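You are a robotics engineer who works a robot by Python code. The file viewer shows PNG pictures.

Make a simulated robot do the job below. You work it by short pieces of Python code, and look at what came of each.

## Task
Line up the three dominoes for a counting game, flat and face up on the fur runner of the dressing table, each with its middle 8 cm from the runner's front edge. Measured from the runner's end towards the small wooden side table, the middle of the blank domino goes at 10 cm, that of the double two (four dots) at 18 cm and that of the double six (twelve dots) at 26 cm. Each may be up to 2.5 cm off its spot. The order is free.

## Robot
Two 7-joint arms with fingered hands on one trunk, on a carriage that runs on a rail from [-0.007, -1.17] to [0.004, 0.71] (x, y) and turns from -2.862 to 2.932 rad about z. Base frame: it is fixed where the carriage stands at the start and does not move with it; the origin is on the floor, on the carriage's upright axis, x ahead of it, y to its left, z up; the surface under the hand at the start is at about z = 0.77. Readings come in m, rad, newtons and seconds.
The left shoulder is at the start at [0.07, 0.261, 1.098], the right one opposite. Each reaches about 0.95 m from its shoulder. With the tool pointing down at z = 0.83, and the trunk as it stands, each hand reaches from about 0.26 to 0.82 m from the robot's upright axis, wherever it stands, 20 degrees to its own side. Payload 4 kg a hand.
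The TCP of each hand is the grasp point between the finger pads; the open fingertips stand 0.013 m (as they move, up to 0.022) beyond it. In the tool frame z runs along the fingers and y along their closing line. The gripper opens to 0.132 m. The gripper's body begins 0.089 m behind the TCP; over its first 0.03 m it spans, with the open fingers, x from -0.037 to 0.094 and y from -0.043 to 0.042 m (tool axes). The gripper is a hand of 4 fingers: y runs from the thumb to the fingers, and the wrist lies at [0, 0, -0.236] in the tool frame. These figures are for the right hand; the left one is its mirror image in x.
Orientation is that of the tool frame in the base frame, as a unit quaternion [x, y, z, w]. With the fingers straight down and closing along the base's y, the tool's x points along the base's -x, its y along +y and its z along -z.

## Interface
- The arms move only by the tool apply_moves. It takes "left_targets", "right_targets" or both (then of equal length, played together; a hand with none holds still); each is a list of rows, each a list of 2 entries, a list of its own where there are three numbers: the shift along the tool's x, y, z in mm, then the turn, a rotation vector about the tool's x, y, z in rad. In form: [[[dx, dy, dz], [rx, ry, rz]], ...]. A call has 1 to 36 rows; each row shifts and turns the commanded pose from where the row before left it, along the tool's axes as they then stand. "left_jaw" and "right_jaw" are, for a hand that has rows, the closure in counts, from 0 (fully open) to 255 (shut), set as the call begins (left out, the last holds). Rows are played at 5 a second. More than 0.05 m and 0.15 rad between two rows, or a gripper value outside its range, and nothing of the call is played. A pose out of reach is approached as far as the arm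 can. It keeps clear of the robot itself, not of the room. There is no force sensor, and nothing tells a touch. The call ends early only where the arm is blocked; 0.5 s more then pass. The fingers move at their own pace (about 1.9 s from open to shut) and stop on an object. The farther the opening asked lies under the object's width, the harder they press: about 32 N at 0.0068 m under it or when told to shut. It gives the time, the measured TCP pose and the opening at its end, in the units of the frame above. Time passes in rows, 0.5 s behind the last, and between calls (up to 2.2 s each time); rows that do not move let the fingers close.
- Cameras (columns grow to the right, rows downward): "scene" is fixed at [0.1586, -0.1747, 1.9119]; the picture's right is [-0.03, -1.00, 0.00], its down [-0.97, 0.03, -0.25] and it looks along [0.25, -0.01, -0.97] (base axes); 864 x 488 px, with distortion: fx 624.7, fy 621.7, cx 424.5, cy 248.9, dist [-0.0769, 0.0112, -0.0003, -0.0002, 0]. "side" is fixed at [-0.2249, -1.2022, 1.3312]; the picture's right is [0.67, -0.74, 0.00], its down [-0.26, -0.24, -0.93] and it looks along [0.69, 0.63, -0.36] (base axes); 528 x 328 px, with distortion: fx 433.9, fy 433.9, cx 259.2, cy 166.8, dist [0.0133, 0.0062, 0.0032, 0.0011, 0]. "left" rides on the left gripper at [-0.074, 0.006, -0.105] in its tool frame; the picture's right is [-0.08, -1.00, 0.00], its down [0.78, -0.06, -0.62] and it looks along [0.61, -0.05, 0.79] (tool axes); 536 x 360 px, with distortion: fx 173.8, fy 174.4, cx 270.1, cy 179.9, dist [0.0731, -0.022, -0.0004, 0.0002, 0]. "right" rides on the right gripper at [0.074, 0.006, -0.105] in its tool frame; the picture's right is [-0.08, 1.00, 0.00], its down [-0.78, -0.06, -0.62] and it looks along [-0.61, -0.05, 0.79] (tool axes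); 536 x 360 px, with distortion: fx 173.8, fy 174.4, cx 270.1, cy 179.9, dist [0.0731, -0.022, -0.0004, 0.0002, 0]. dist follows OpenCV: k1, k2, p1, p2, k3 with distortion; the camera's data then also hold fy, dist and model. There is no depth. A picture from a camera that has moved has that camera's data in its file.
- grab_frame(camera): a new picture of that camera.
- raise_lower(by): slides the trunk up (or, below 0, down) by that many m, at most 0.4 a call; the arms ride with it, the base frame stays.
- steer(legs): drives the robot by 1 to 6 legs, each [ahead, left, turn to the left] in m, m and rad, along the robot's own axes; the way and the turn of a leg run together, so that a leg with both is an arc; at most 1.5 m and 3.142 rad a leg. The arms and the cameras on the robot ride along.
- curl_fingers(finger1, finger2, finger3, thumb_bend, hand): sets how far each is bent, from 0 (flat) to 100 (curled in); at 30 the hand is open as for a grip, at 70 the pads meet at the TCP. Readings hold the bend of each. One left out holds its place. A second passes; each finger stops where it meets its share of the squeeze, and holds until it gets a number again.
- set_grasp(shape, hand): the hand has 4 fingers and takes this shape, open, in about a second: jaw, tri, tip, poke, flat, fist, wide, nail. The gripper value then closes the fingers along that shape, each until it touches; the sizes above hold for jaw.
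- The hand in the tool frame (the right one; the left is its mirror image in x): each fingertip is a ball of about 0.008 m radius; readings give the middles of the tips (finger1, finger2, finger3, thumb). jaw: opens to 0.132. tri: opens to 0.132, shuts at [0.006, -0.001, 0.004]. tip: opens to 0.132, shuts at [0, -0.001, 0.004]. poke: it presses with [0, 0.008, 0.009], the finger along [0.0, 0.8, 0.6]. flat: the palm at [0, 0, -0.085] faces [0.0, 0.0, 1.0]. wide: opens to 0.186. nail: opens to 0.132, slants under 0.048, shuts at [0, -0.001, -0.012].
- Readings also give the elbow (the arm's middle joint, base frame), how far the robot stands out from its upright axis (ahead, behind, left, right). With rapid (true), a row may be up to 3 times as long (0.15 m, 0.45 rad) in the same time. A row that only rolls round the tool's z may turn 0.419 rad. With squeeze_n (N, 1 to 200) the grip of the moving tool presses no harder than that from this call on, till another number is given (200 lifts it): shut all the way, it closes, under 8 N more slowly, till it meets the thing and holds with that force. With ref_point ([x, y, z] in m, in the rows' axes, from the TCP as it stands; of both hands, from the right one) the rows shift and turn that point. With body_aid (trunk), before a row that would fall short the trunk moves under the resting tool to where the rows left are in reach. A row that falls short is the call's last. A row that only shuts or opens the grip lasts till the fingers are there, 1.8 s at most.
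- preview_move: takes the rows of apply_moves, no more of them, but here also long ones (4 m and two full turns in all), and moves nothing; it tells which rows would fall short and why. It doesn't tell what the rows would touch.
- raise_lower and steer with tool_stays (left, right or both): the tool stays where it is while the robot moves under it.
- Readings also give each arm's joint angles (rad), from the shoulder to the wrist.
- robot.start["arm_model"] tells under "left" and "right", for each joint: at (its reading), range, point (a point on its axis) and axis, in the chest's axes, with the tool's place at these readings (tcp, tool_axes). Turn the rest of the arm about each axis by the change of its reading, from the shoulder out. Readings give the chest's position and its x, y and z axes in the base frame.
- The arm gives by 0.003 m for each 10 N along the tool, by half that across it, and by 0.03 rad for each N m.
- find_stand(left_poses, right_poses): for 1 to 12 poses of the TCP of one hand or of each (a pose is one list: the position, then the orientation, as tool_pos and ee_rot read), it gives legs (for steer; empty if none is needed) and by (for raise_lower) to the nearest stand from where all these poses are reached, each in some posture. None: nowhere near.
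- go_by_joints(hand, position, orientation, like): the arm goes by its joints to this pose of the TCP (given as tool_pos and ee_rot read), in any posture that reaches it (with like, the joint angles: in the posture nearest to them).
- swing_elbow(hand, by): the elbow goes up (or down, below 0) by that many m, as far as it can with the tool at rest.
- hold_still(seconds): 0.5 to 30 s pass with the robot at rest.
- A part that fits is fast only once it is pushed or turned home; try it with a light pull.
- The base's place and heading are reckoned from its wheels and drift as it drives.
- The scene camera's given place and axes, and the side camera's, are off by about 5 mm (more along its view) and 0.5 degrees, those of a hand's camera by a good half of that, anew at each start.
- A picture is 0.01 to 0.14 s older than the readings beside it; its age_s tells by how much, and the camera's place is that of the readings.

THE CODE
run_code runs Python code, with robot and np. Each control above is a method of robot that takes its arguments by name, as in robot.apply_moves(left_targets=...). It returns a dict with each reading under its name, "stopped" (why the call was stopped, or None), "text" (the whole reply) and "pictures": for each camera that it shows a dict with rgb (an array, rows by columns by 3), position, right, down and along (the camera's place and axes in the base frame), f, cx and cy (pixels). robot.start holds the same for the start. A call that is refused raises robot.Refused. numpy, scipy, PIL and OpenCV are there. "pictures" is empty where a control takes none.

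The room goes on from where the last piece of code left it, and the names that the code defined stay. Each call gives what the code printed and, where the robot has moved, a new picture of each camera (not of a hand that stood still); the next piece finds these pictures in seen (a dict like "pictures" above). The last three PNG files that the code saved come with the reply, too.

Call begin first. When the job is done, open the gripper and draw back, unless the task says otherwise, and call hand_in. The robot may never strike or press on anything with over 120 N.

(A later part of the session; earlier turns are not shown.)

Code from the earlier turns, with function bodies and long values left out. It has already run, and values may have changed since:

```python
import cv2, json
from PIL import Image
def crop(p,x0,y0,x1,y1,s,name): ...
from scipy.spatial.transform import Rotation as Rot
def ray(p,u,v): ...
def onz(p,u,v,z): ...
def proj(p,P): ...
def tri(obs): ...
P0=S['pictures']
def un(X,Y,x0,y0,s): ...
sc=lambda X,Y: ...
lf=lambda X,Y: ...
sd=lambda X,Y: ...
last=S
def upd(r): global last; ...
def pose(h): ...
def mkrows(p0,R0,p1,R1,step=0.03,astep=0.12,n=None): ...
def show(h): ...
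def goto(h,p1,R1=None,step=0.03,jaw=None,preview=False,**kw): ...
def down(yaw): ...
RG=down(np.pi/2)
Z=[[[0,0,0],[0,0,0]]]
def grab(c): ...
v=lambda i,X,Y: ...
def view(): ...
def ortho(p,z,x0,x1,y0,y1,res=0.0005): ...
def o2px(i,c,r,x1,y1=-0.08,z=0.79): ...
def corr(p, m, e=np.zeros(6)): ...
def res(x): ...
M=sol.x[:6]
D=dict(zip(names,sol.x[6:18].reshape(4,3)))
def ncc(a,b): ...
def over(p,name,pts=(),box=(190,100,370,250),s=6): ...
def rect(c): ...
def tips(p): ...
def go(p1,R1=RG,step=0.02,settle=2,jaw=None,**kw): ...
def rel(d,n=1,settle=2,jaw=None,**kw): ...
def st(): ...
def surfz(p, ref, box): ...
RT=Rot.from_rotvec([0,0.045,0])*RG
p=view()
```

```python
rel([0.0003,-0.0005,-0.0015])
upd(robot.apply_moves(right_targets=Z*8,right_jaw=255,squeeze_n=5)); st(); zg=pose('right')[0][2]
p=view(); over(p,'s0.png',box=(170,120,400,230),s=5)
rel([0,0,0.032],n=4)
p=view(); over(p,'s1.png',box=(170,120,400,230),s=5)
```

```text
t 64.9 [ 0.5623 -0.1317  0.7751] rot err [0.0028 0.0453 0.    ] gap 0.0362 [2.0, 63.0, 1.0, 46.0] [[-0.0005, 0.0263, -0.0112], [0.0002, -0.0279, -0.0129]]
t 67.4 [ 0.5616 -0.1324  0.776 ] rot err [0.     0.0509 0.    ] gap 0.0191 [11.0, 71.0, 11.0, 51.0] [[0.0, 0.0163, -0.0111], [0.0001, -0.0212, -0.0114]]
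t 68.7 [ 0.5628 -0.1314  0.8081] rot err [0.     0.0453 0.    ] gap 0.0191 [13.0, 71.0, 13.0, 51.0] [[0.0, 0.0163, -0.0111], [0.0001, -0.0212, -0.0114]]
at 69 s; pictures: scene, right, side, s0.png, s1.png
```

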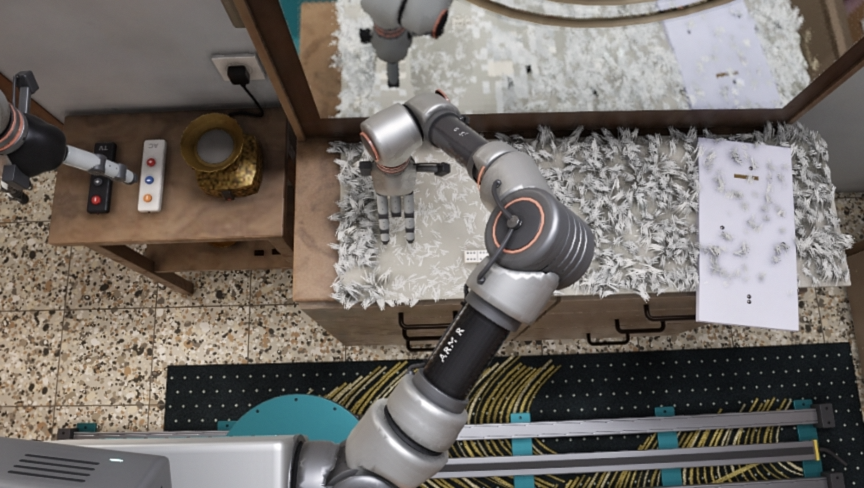

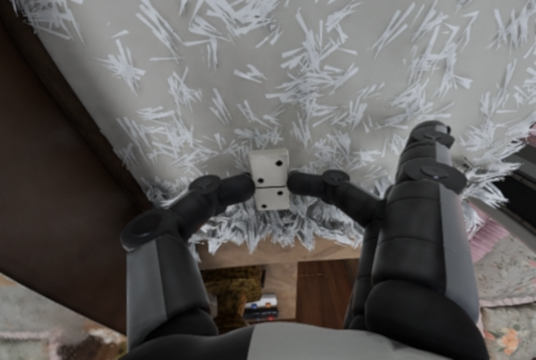

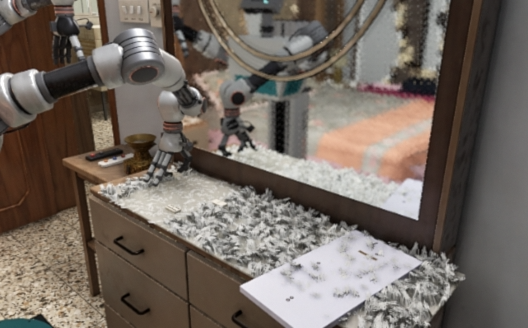

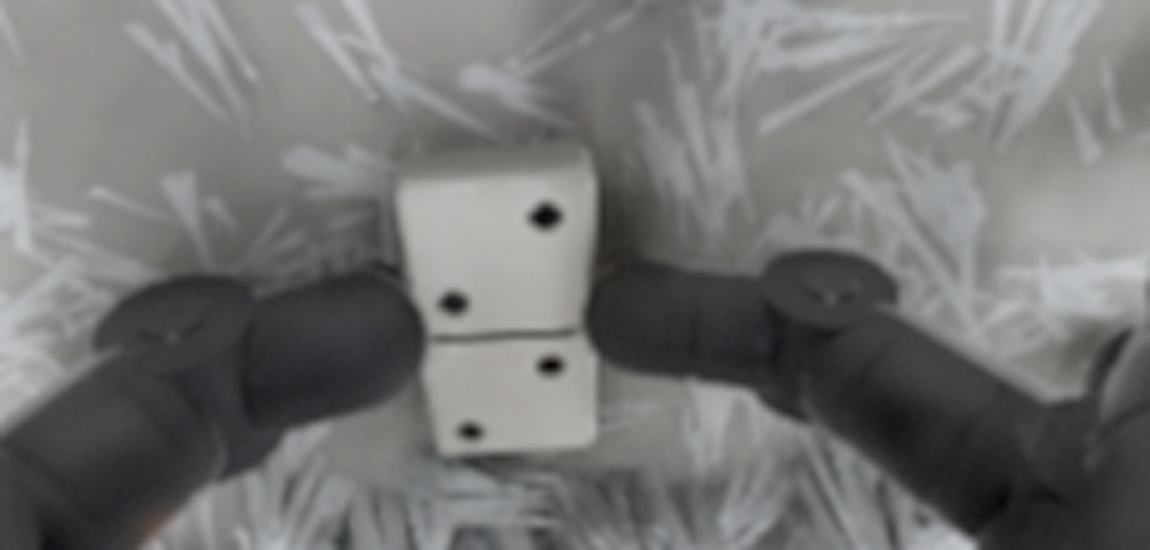

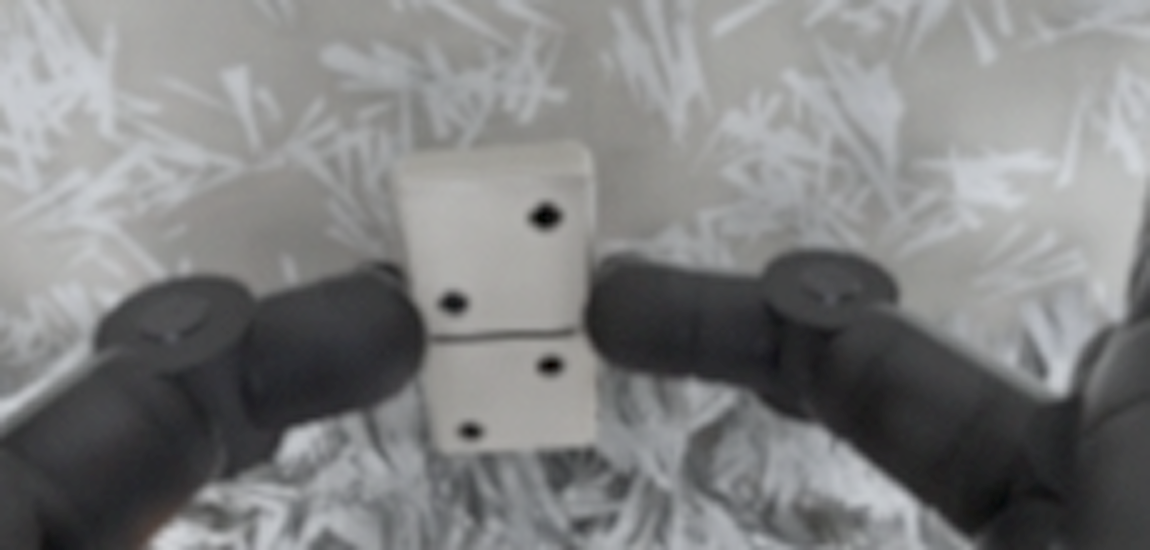

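```python
go([0.439,-0.199,0.81],RT,step=0.015)
go([0.439,-0.199,0.785],RT,step=0.006)
go([0.439,-0.199,0.7760],RT,step=0.003)
p=view(); over(p,'s1.png',rect([0.441,-0.198,0.792]),box=(170,120,400,230),s=5); print(last['right_fingertips'])
```

```text
t 71.2 [ 0.439  -0.1971  0.8088] rot err [0.     0.0453 0.    ] gap 0.0184 [13.0, 70.0, 13.0, 52.0] [[-0.0007, 0.0161, -0.0103], [0.0001, -0.0206, -0.0131]]
t 72.4 [ 0.439  -0.2012  0.7844] rot err [0.     0.0453 0.    ] gap 0.0185 [13.0, 71.0, 13.0, 52.0] [[-0.0007, 0.0161, -0.0103], [0.0001, -0.0206, -0.0131]]
t 73.5 [ 0.4384 -0.1981  0.7762] rot err [0.     0.0453 0.    ] gap 0.0183 [13.0, 71.0, 13.0, 52.0] [[-0.0004, 0.016, -0.0112], [0.0001, -0.0206, -0.0131]]
[[0.0228, 0.0898, -0.0021], [-0.0004, 0.016, -0.0112], [-0.0231, 0.0898, -0.0021], [0.0001, -0.0206, -0.0131]]
at 74 s; pictures: scene, right, side, s1.png
```

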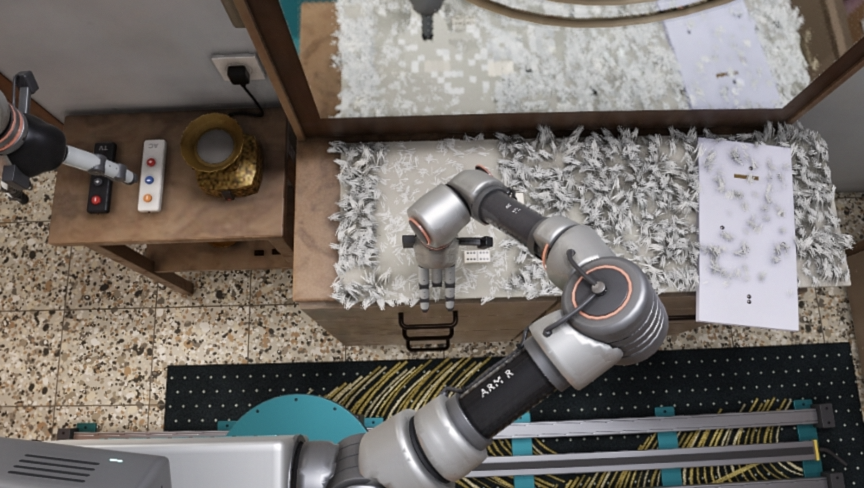

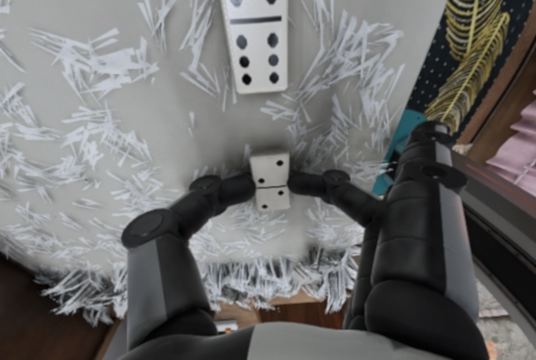

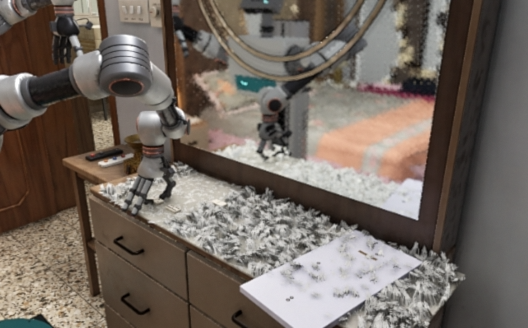

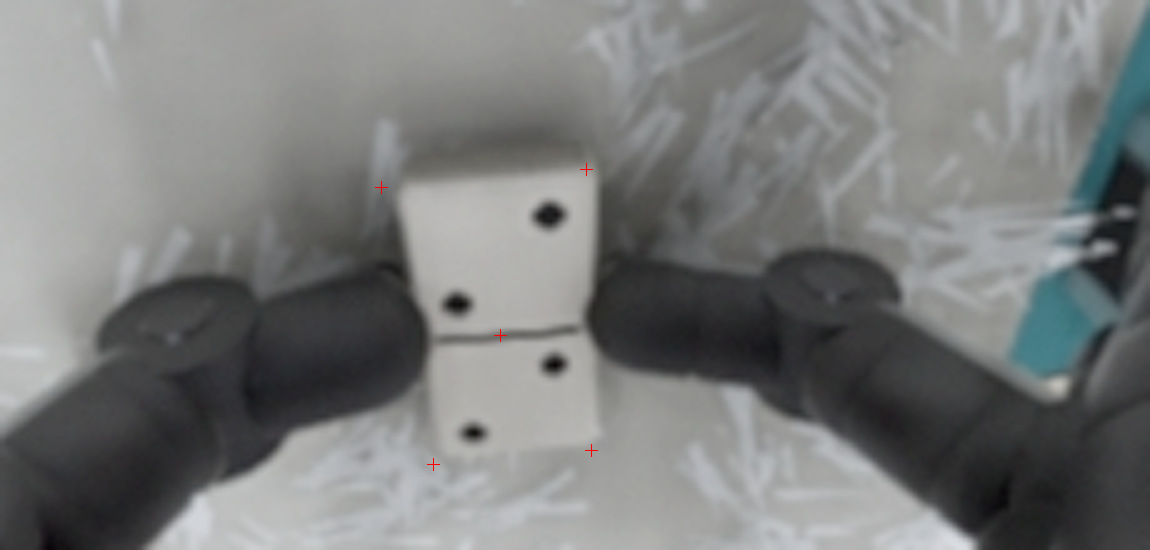

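```python
upd(robot.apply_moves(right_targets=Z*5,right_jaw=186)); st()
rel([0,0,0.06],n=7)
p=view(); over(p,'s1.png',rect([0.441,-0.198,0.792]),box=(170,80,400,230),s=5)
go([0.5495,-0.3505,0.84],RT,step=0.025)
go([0.5495,-0.3505,0.81],RT,step=0.01)
p=view(); over(p,'s2.png',rect(D['blank'])+tips(p),box=(170,80,400,230),s=5); print(tips(p),last['right_fingertips'])
```

```text
t 75.7 [ 0.4385 -0.1981  0.7764] rot err [0.     0.0453 0.    ] gap 0.0363 [1.0, 64.0, 1.0, 47.0] [[0.0004, 0.0254, -0.0104], [-0.0005, -0.0269, -0.0118]]
t 77.6 [ 0.4391 -0.2005  0.8369] rot err [0.     0.0453 0.    ] gap 0.0361 [1.0, 64.0, 1.0, 46.0] [[0.0004, 0.0254, -0.0104], [-0.0005, -0.0282, -0.0124]]
t 79.8 [ 0.5506 -0.3492  0.84  ] rot err [0.     0.0453 0.0014] gap 0.0361 [1.0, 64.0, 1.0, 46.0] [[0.0004, 0.0254, -0.0104], [-0.0005, -0.0282, -0.0124]]
t 81.0 [ 0.547  -0.3503  0.809 ] rot err [0.     0.0453 0.    ] gap 0.0361 [1.0, 64.0, 1.0, 46.0] [[0.0004, 0.0254, -0.0104], [-0.0005, -0.0282, -0.0124]]
[array([ 0.5221, -0.3507,  0.8205]), array([ 0.5757, -0.3498,  0.8201])] [[0.0226, 0.1034, -0.0123], [0.0004, 0.0254, -0.0104], [-0.0231, 0.1018, -0.0121], [-0.0005, -0.0282, -0.0124]]
at 81 s; pictures: scene, right, side, s1.png, s2.png
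```

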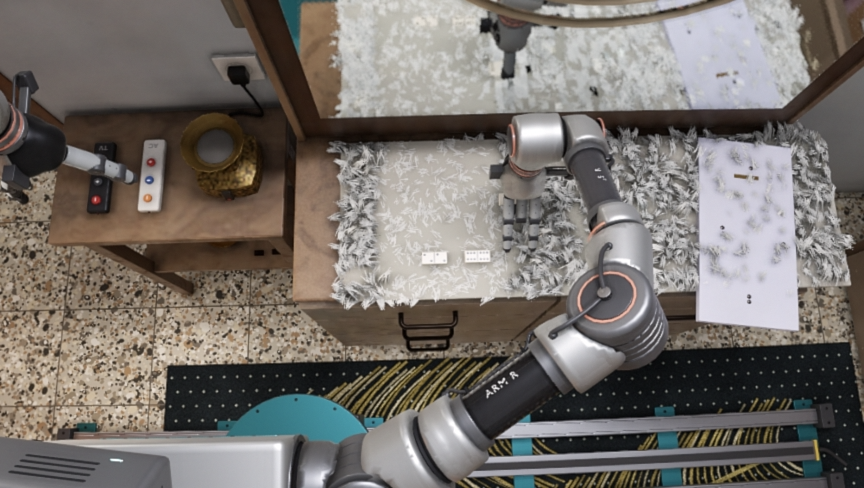

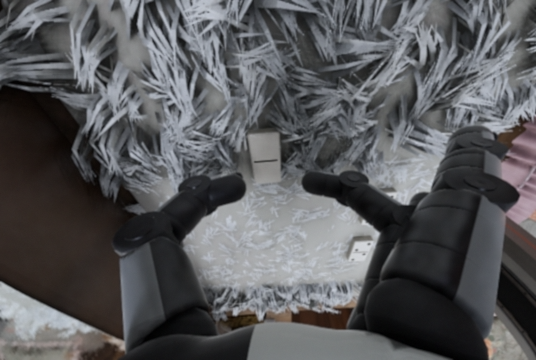

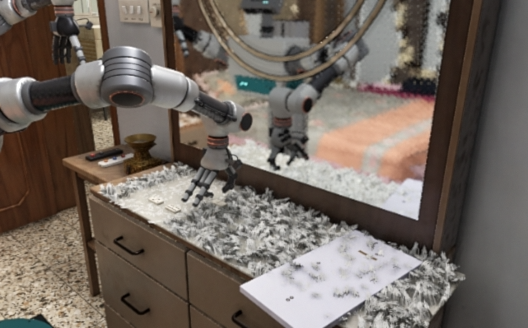

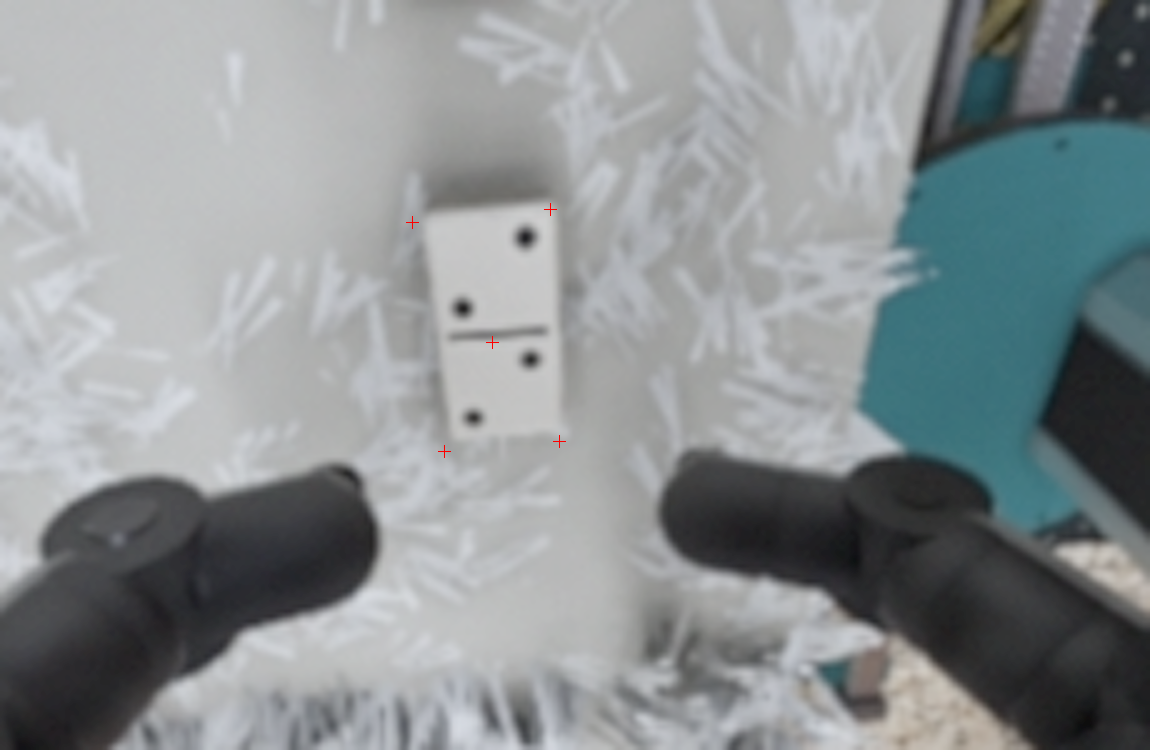

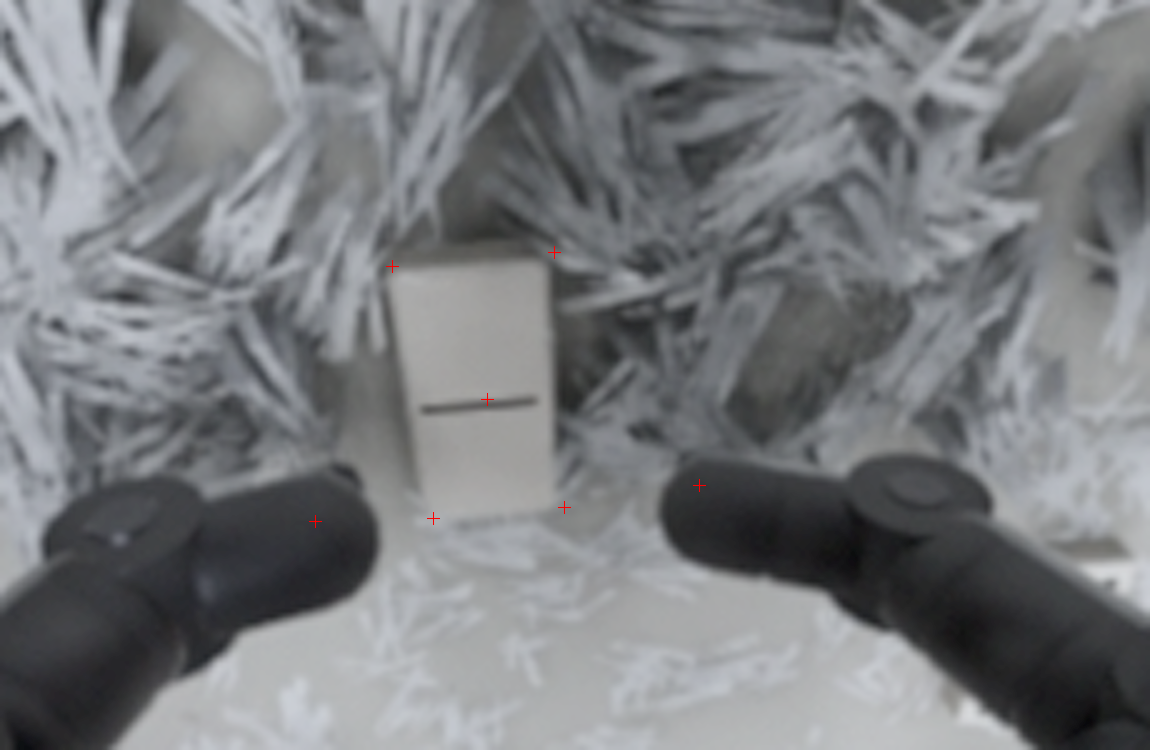

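```python
go([0.5498,-0.350,0.79],RT,step=0.007)
go([0.5498,-0.350,0.777],RT,step=0.004)
p=view(); over(p,'s0.png',rect(D['blank'])+tips(p),box=(170,120,400,230),s=5); print(tips(p),last['right_fingertips'])
```

```text
t 82.1 [ 0.552  -0.3502  0.7913] rot err [0.     0.0453 0.    ] gap 0.0361 [1.0, 64.0, 1.0, 46.0] [[0.0004, 0.0254, -0.0104], [-0.0005, -0.0282, -0.0124]]
t 83.4 [ 0.5482 -0.3498  0.776 ] rot err [0.     0.0453 0.    ] gap 0.0361 [1.0, 64.0, 1.0, 46.0] [[0.0004, 0.0254, -0.0104], [-0.0005, -0.0282, -0.0124]]
[array([ 0.5233, -0.3502,  0.7875]), array([ 0.5769, -0.3493,  0.7871])] [[0.0226, 0.1034, -0.0123], [0.0004, 0.0254, -0.0104], [-0.0231, 0.1018, -0.0121], [-0.0005, -0.0282, -0.0124]]
at 83 s; pictures: scene, right, side, s0.png
```

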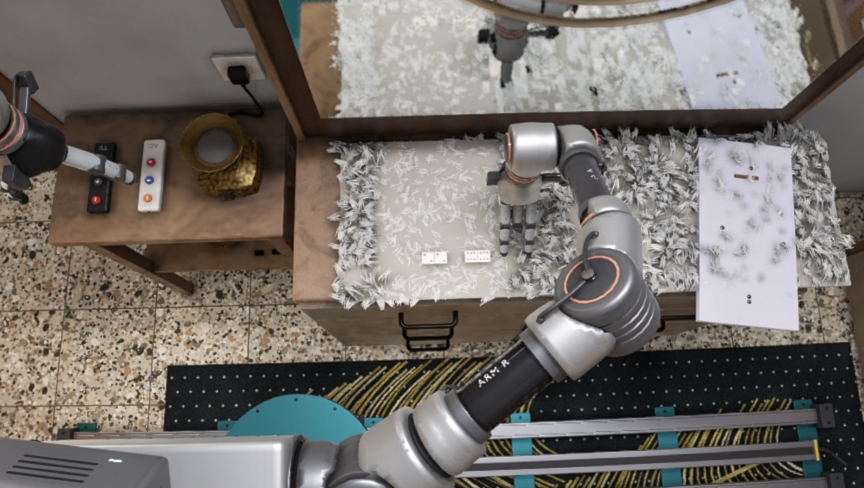

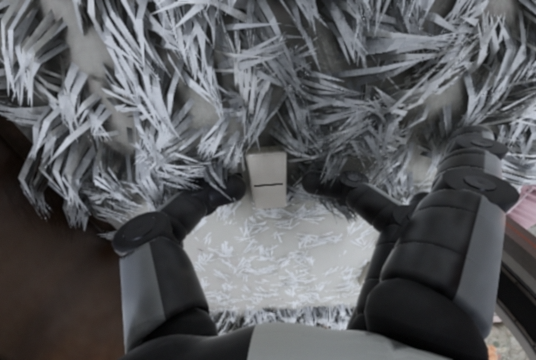

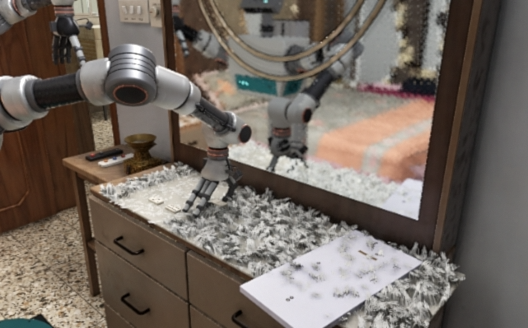

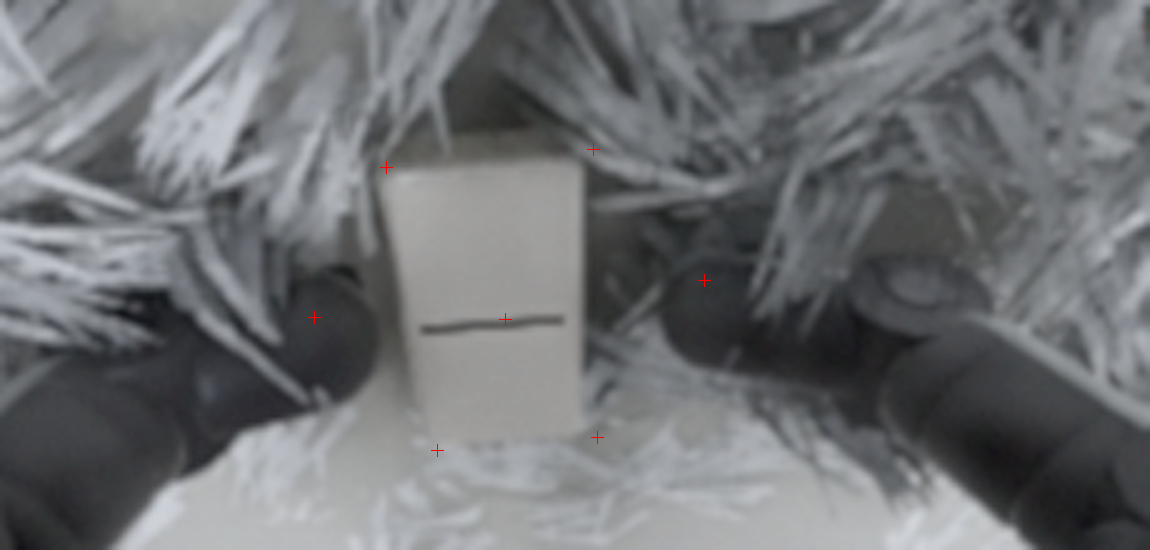

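```python
rel([0.0017,0,-0.001])
upd(robot.apply_moves(right_targets=Z*8,right_jaw=255,squeeze_n=5)); st(); zg=pose('right')[0][2]
p=view(); over(p,'s0.png',box=(170,120,400,230),s=5)
rel([0,0,0.056],n=7)
p=view(); over(p,'s1.png',box=(170,120,400,230),s=5)
```

```text
t 84.2 [ 0.5503 -0.351   0.7752] rot err [0.     0.0424 0.    ] gap 0.0361 [1.0, 64.0, 1.0, 47.0] [[0.0004, 0.0254, -0.0104], [0.0001, -0.0273, -0.0133]]
t 86.8 [ 0.5477 -0.3507  0.7755] rot err [-0.0014  0.0523  0.    ] gap 0.019 [14.0, 71.0, 11.0, 51.0] [[0.0, 0.0166, -0.0113], [0.0005, -0.0212, -0.0134]]
t 88.7 [ 0.5497 -0.3478  0.8317] rot err [-0.0014  0.0438  0.    ] gap 0.019 [22.0, 71.0, 12.0, 51.0] [[0.0, 0.0166, -0.0113], [0.0005, -0.0212, -0.0134]]
at 89 s; pictures: scene, right, side, s0.png, s1.png
```

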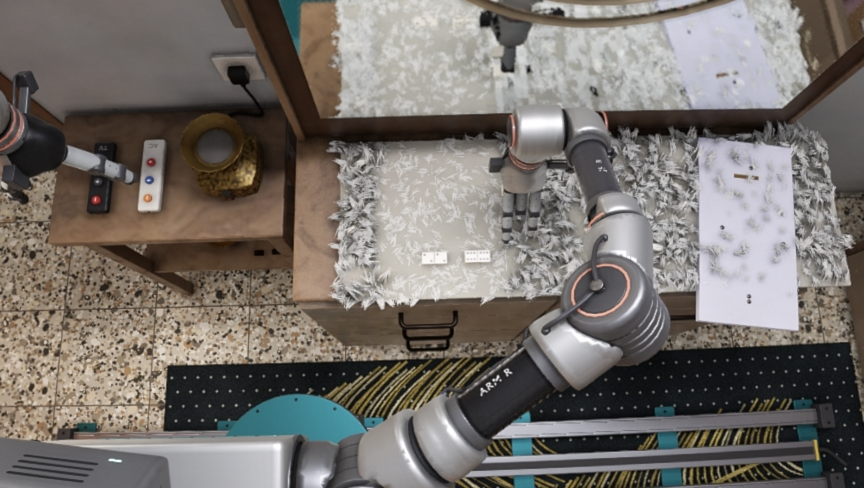

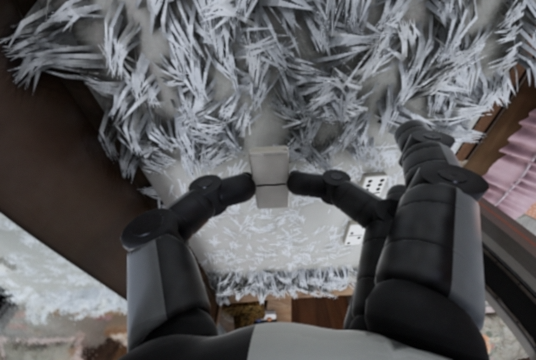

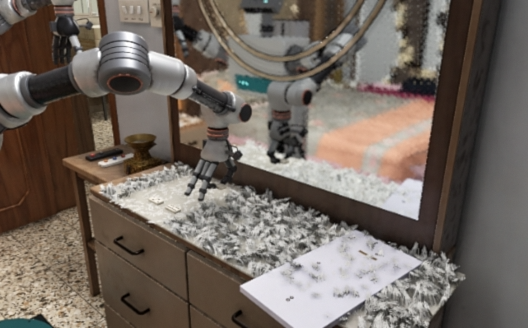

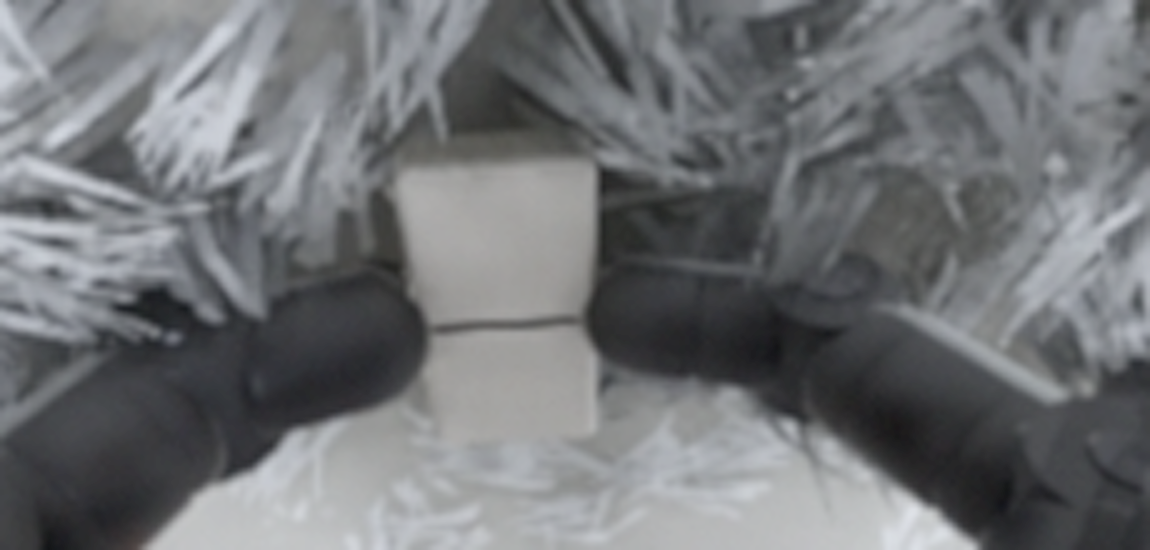

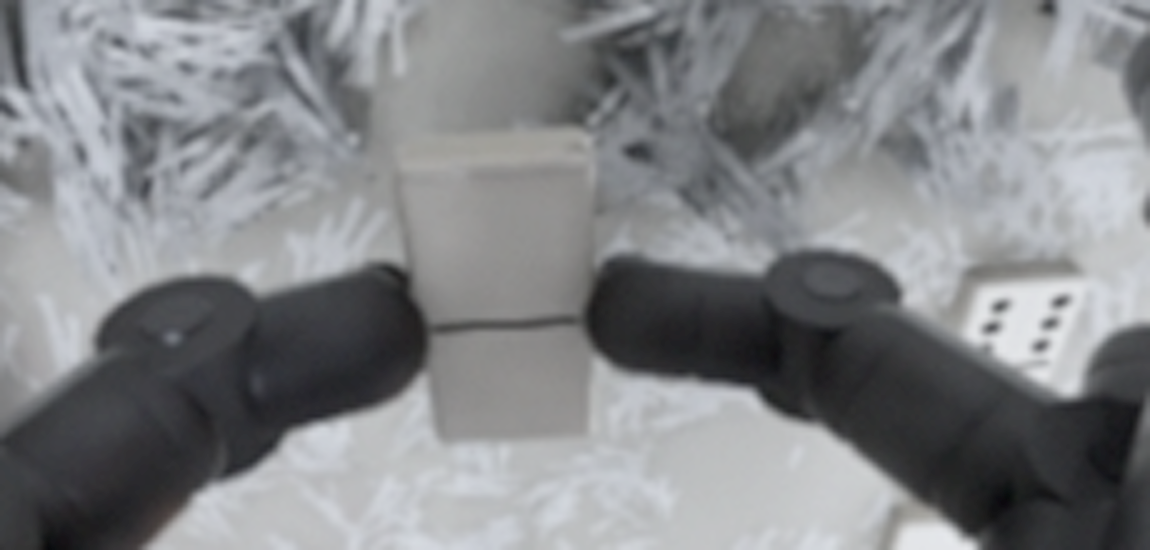

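```python
go([0.439,-0.118,0.835],RT,step=0.018)
go([0.439,-0.118,0.797],RT,step=0.008)
p,R=pose('right'); print([p+R.apply(t) for t in last['right_fingertips']])
p=view(); over(p,'s1.png',rect([0.441,-0.118,0.792]),box=(170,90,490,230),s=4)
```

```text
t 92.4 [ 0.4385 -0.1218  0.835 ] rot err [-0.0014  0.0438  0.    ] gap 0.019 [22.0, 71.0, 12.0, 51.0] [[0.0, 0.0166, -0.0113], [0.0005, -0.0212, -0.0134]]
t 93.8 [ 0.4386 -0.1173  0.7971] rot err [-0.0014  0.0438  0.    ] gap 0.019 [22.0, 71.0, 12.0, 52.0] [[0.0, 0.0166, -0.0113], [0.0005, -0.0212, -0.0134]]
[array([ 0.3559, -0.141 ,  0.7996]), array([ 0.4225, -0.1173,  0.8091]), array([ 0.3478, -0.0944,  0.8042]), array([ 0.4604, -0.1178,  0.8096])]
at 94 s; pictures: scene, right, side, s1.png
```

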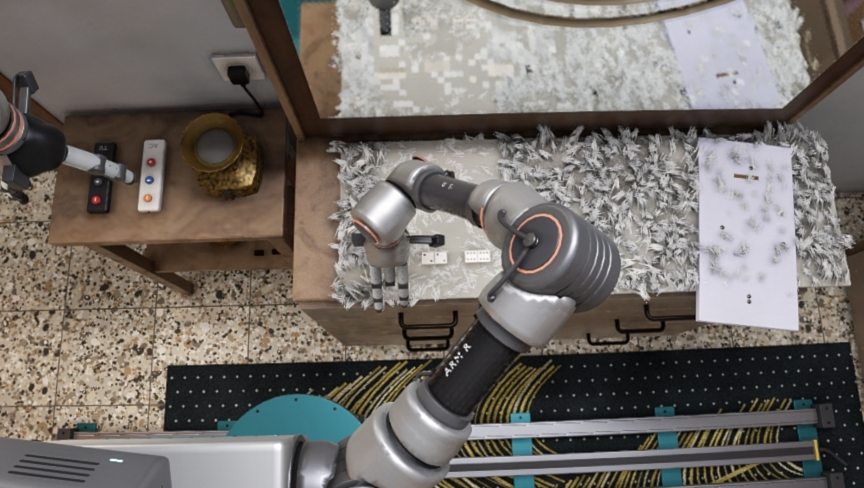

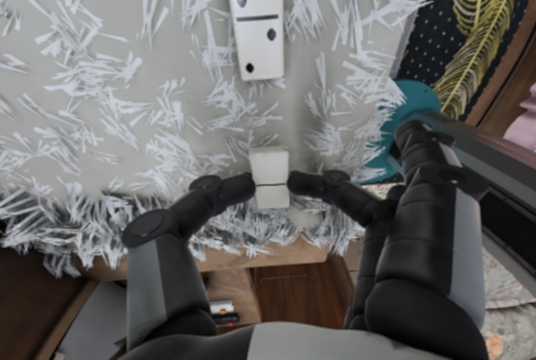

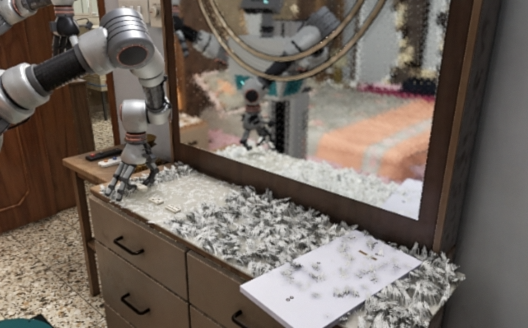

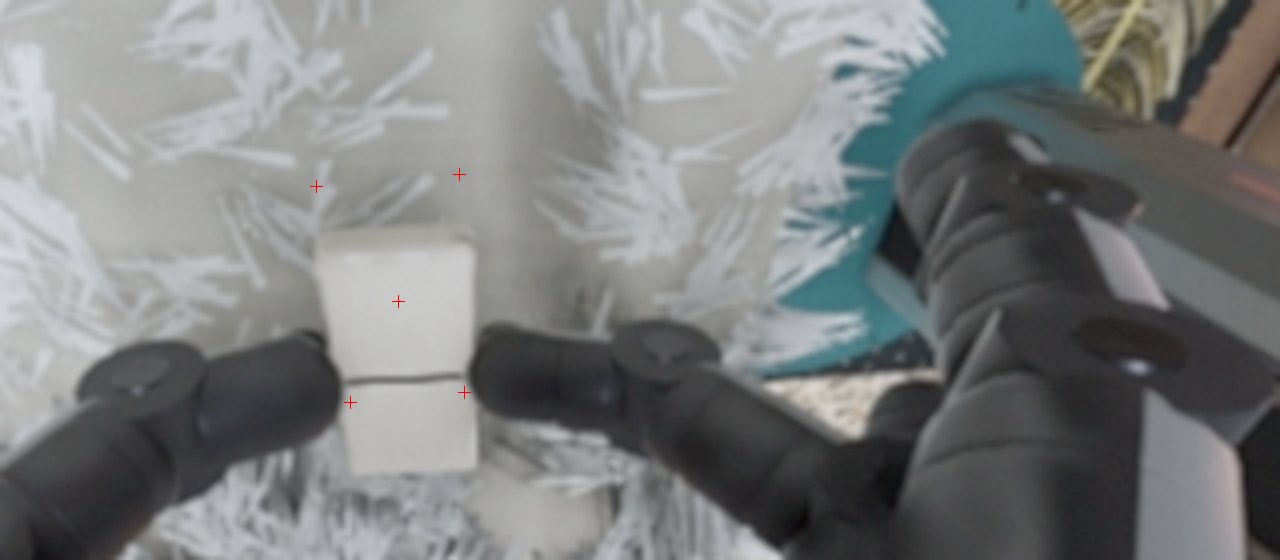

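```python
RT2=Rot.from_rotvec([0,0.095,0])*RG
go([0.4370,-0.118,0.786],RT2,step=0.005)
go([0.4370,-0.118,0.7768],RT2,step=0.003)
p,R=pose('right'); print([p+R.apply(t) for t in last['right_fingertips']])
p=view(); over(p,'s1.png',rect([0.441,-0.118,0.792]),box=(170,90,490,230),s=4)
```

```text
t 94.9 [ 0.4379 -0.1167  0.7862] rot err [0.0014 0.092  0.    ] gap 0.0186 [22.0, 71.0, 12.0, 52.0] [[0.0011, 0.0166, -0.0097], [0.0005, -0.0212, -0.0134]]
t 96.2 [ 0.4368 -0.1186  0.7761] rot err [0.0028 0.1019 0.    ] gap 0.0186 [22.0, 70.0, 12.0, 52.0] [[0.0011, 0.0166, -0.0097], [0.0005, -0.0212, -0.0134]]
[array([ 0.3544, -0.1423,  0.7833]), array([ 0.4213, -0.1197,  0.7874]), array([ 0.3466, -0.0957,  0.7885]), array([ 0.4593, -0.1191,  0.7873])]
at 96 s; pictures: scene, right, side, s1.png
```

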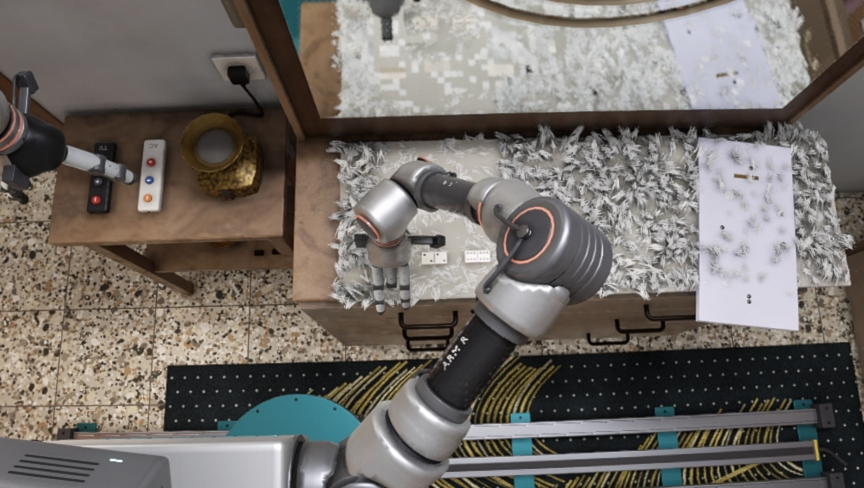

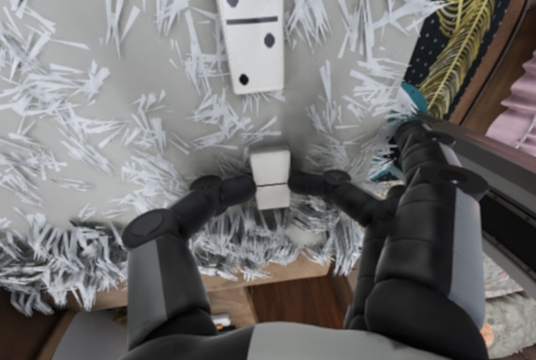

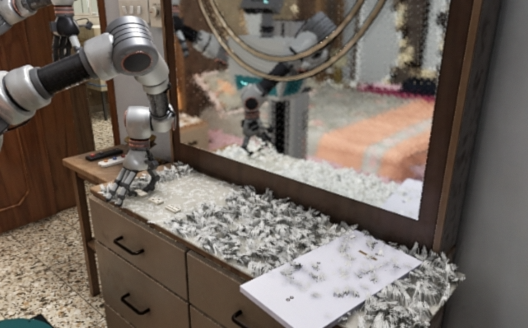

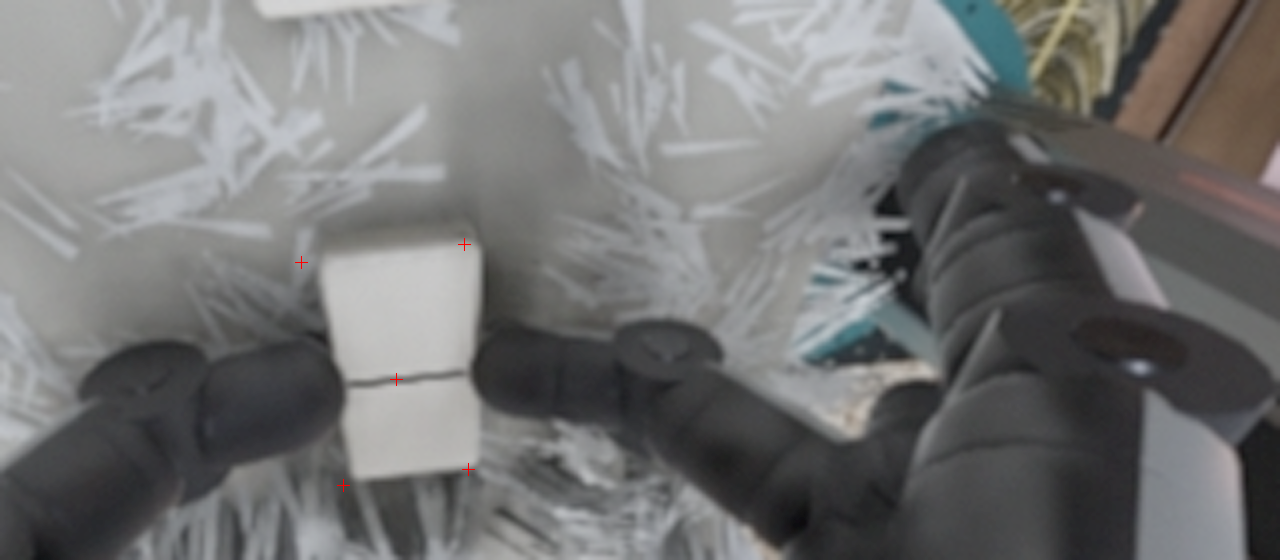

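```python
upd(robot.apply_moves(right_targets=Z*5,right_jaw=186)); st()
rel([0,0,0.06],n=7)
go([0.44,-0.13,0.89],RG,step=0.02); pa=view()
upd(robot.apply_moves(right_targets=Z*8,right_jaw=0)); st()
go([0.45,-0.24,0.92],RG,step=0.025); pb=view()
go([0.43,-0.52,1.05],RG,step=0.03)
def mark(im,x1,y1,res):
    im=im.copy()
    for y in (-0.118,-0.198,-0.278):
        cv2.circle(im,(int((y1-y)/res),int((x1-0.441)/res)),int(0.025/res),(255,0,0),1)
    cv2.line(im,(0,int((x1-0.361)/res)),(im.shape[1],int((x1-0.361)/res)),(0,200,0),1)
    cv2.line(im,(int((y1+0.018)/res),0),(int((y1+0.018)/res),im.shape[0]),(0,200,0),1)
    return im
Image.fromarray(np.vstack([mark(ortho(corr(q,M),0.790,0.33,0.60,-0.36,0.04,0.0005),0.60,0.04,0.0005) for q in (pa,pb)])).save('b.png')
s3=grab('scene'); crop(s3,280,100,580,330,4,'a.png'); crop(grab('side'),60,130,300,280,5,'c.png')
```

```text
t 98.7 [ 0.4375 -0.1178  0.7769] rot err [0.0042 0.0977 0.    ] gap 0.037 [1.0, 63.0, 1.0, 45.0] [[0.0, 0.0263, -0.0105], [0.0, -0.0288, -0.0121]]
t 100.7 [ 0.4366 -0.1182  0.837 ] rot err [0.0028 0.1019 0.0028] gap 0.036 [1.0, 63.0, 2.0, 47.0] [[0.0, 0.0263, -0.0105], [0.0005, -0.0283, -0.0118]]
t 101.9 [ 0.441  -0.1308  0.8903] rot err [0.0014 0.0014 0.    ] gap 0.036 [1.0, 63.0, 2.0, 47.0] [[0.0, 0.0263, -0.0105], [0.0005, -0.0283, -0.0118]]
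t 104.9 [ 0.4408 -0.1308  0.8902] rot err [0.0014 0.0014 0.    ] gap 0.1322 [1.0, 30.0, 2.0, 30.0] [[0.0007, 0.0736, 0.0054], [0.0003, -0.0756, 0.004]]
t 106.6 [ 0.4484 -0.2388  0.9217] rot err [0.0014 0.0014 0.    ] gap 0.1322 [1.0, 30.0, 2.0, 30.0] [[0.0007, 0.0736, 0.0054], [0.0003, -0.0756, 0.004]]
t 109.4 [ 0.4259 -0.5195  1.0482] rot err [ 0.0028 -0.0085  0.    ] gap 0.1322 [1.0, 30.0, 1.0, 30.0] [[0.0007, 0.0736, 0.0054], [0.0003, -0.0756, 0.004]]
at 109 s; pictures: scene, right, side, b.png, a.png, c.png
```

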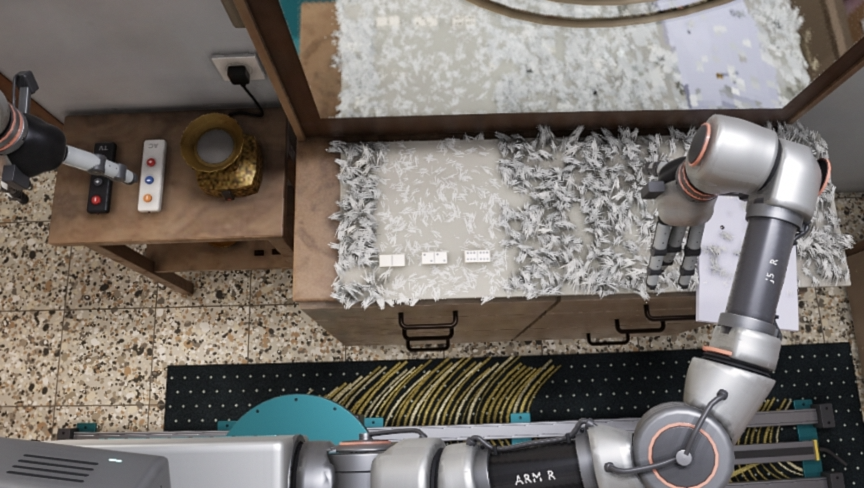

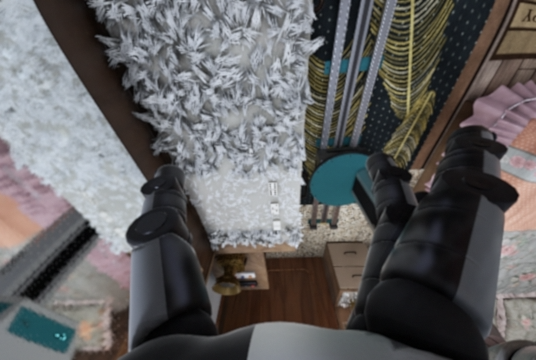

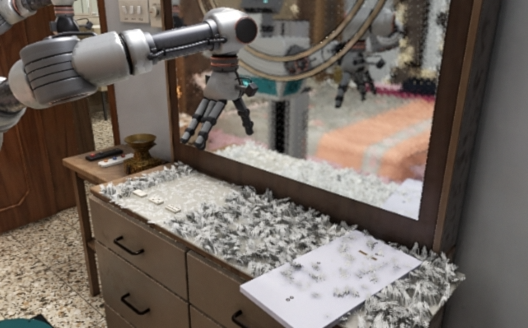

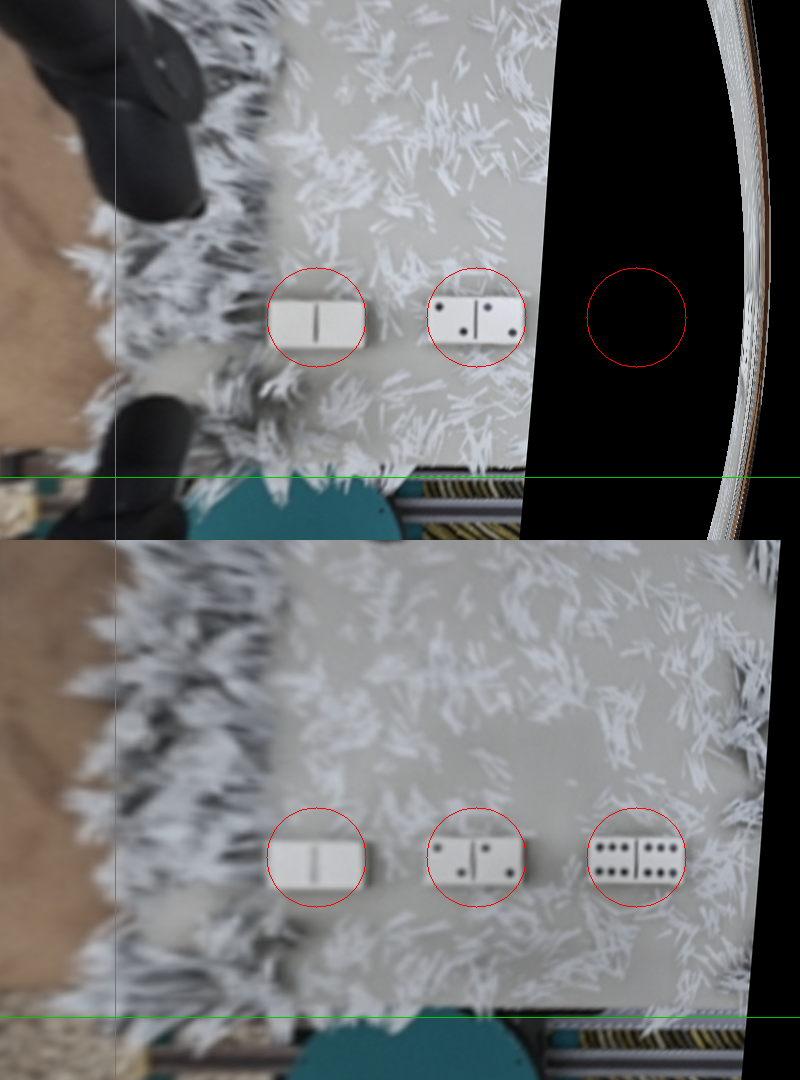

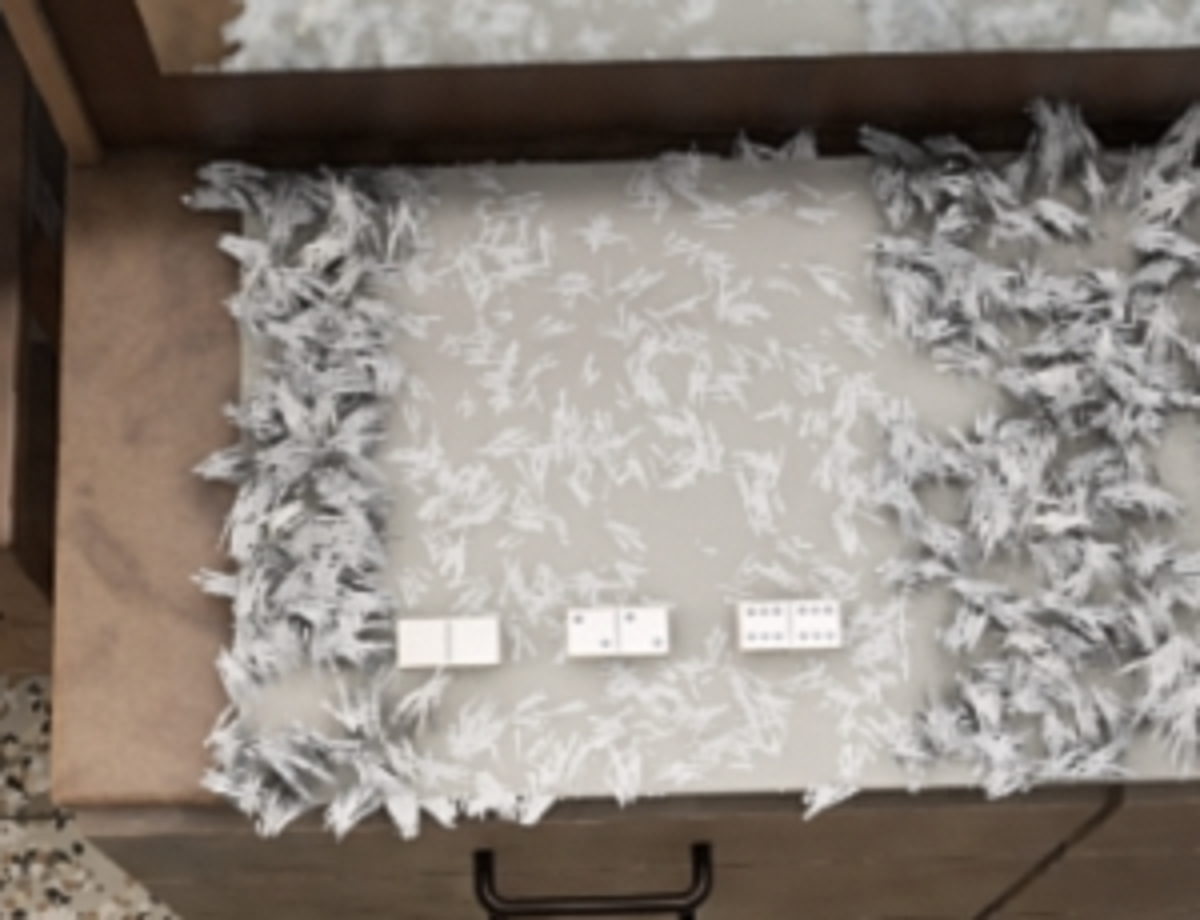

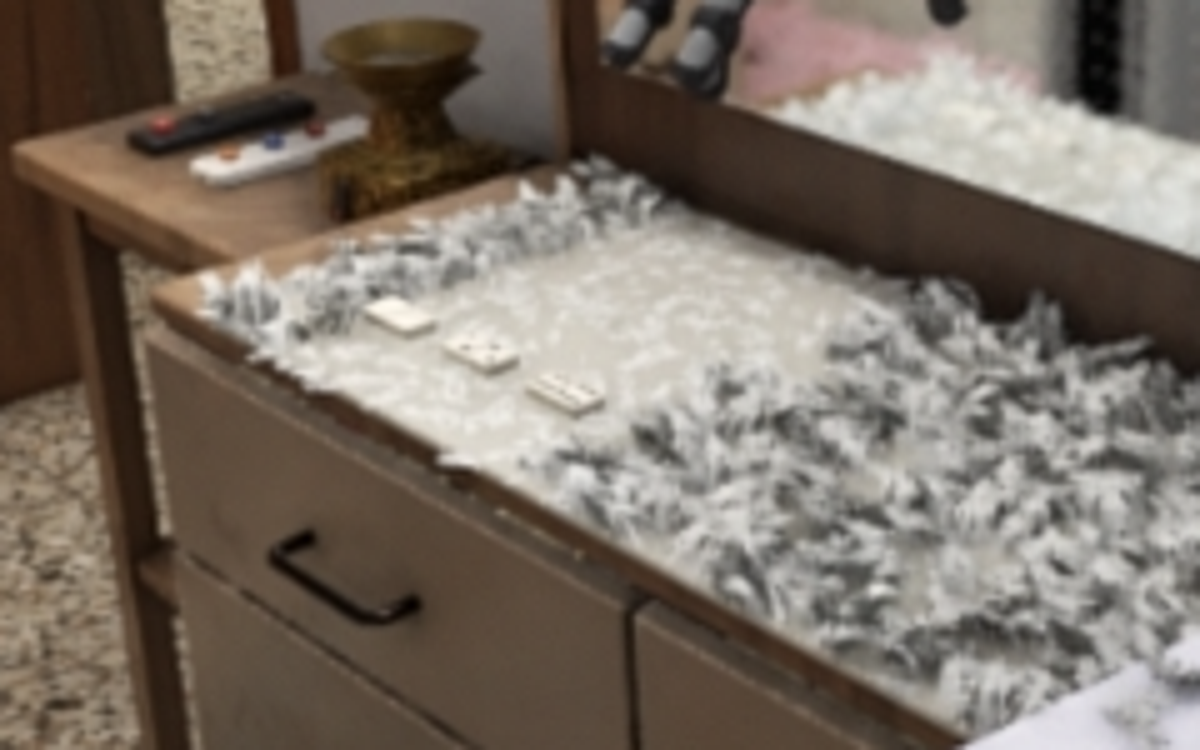

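```python
upd(robot.set_grasp(shape='jaw',hand='right'))
upd(robot.hold_still(seconds=5))
s4=grab('scene'); crop(s4,280,100,580,330,4,'a.png')
f=lambda X,Y,z: onz(s4,*un(X,Y,280,100,4),z)
fe=[f(580,798,0.780),f(750,792,0.780),f(900,787,0.780)]; en=[f(241,350,0.778),f(243,395,0.778)]
fx=np.mean([a[0] for a in fe]); ey=np.mean([a[1] for a in en])
for n,q in dict(blank=(448,640),two=(617,630),six=(790,623)).items():
    P=f(*q,0.790); print(n,'from front %.3f from end %.3f'%(P[0]-fx,ey-P[1]))
g=lambda p,b: cv2.cvtColor(p['rgb'][b[1]:b[3],b[0]:b[2]],cv2.COLOR_RGB2GRAY).astype(np.float32)
for n,b in dict(runner=(520,150,590,280),side_table=(150,130,280,230),front=(380,305,560,350)).items():
    print(n,cv2.phaseCorrelate(g(P0['scene'],b),g(s4,b))[0])
print('row drift',cv2.phaseCorrelate(g(s3,(370,240,500,275)),g(s4,(370,240,500,275)))[0])
```

```text
blank from front 0.073 from end 0.098
two from front 0.076 from end 0.176
six from front 0.077 from end 0.256
runner (-0.12212424380834364, -0.4109297241264045)
side_table (0.5275620119281115, 0.06264377186801084)
front (0.0026461331637221974, 0.3052271079103903)
row drift (0.5160290045473062, -0.01567468897946611)
at 115 s; pictures: scene, side, a.png
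```

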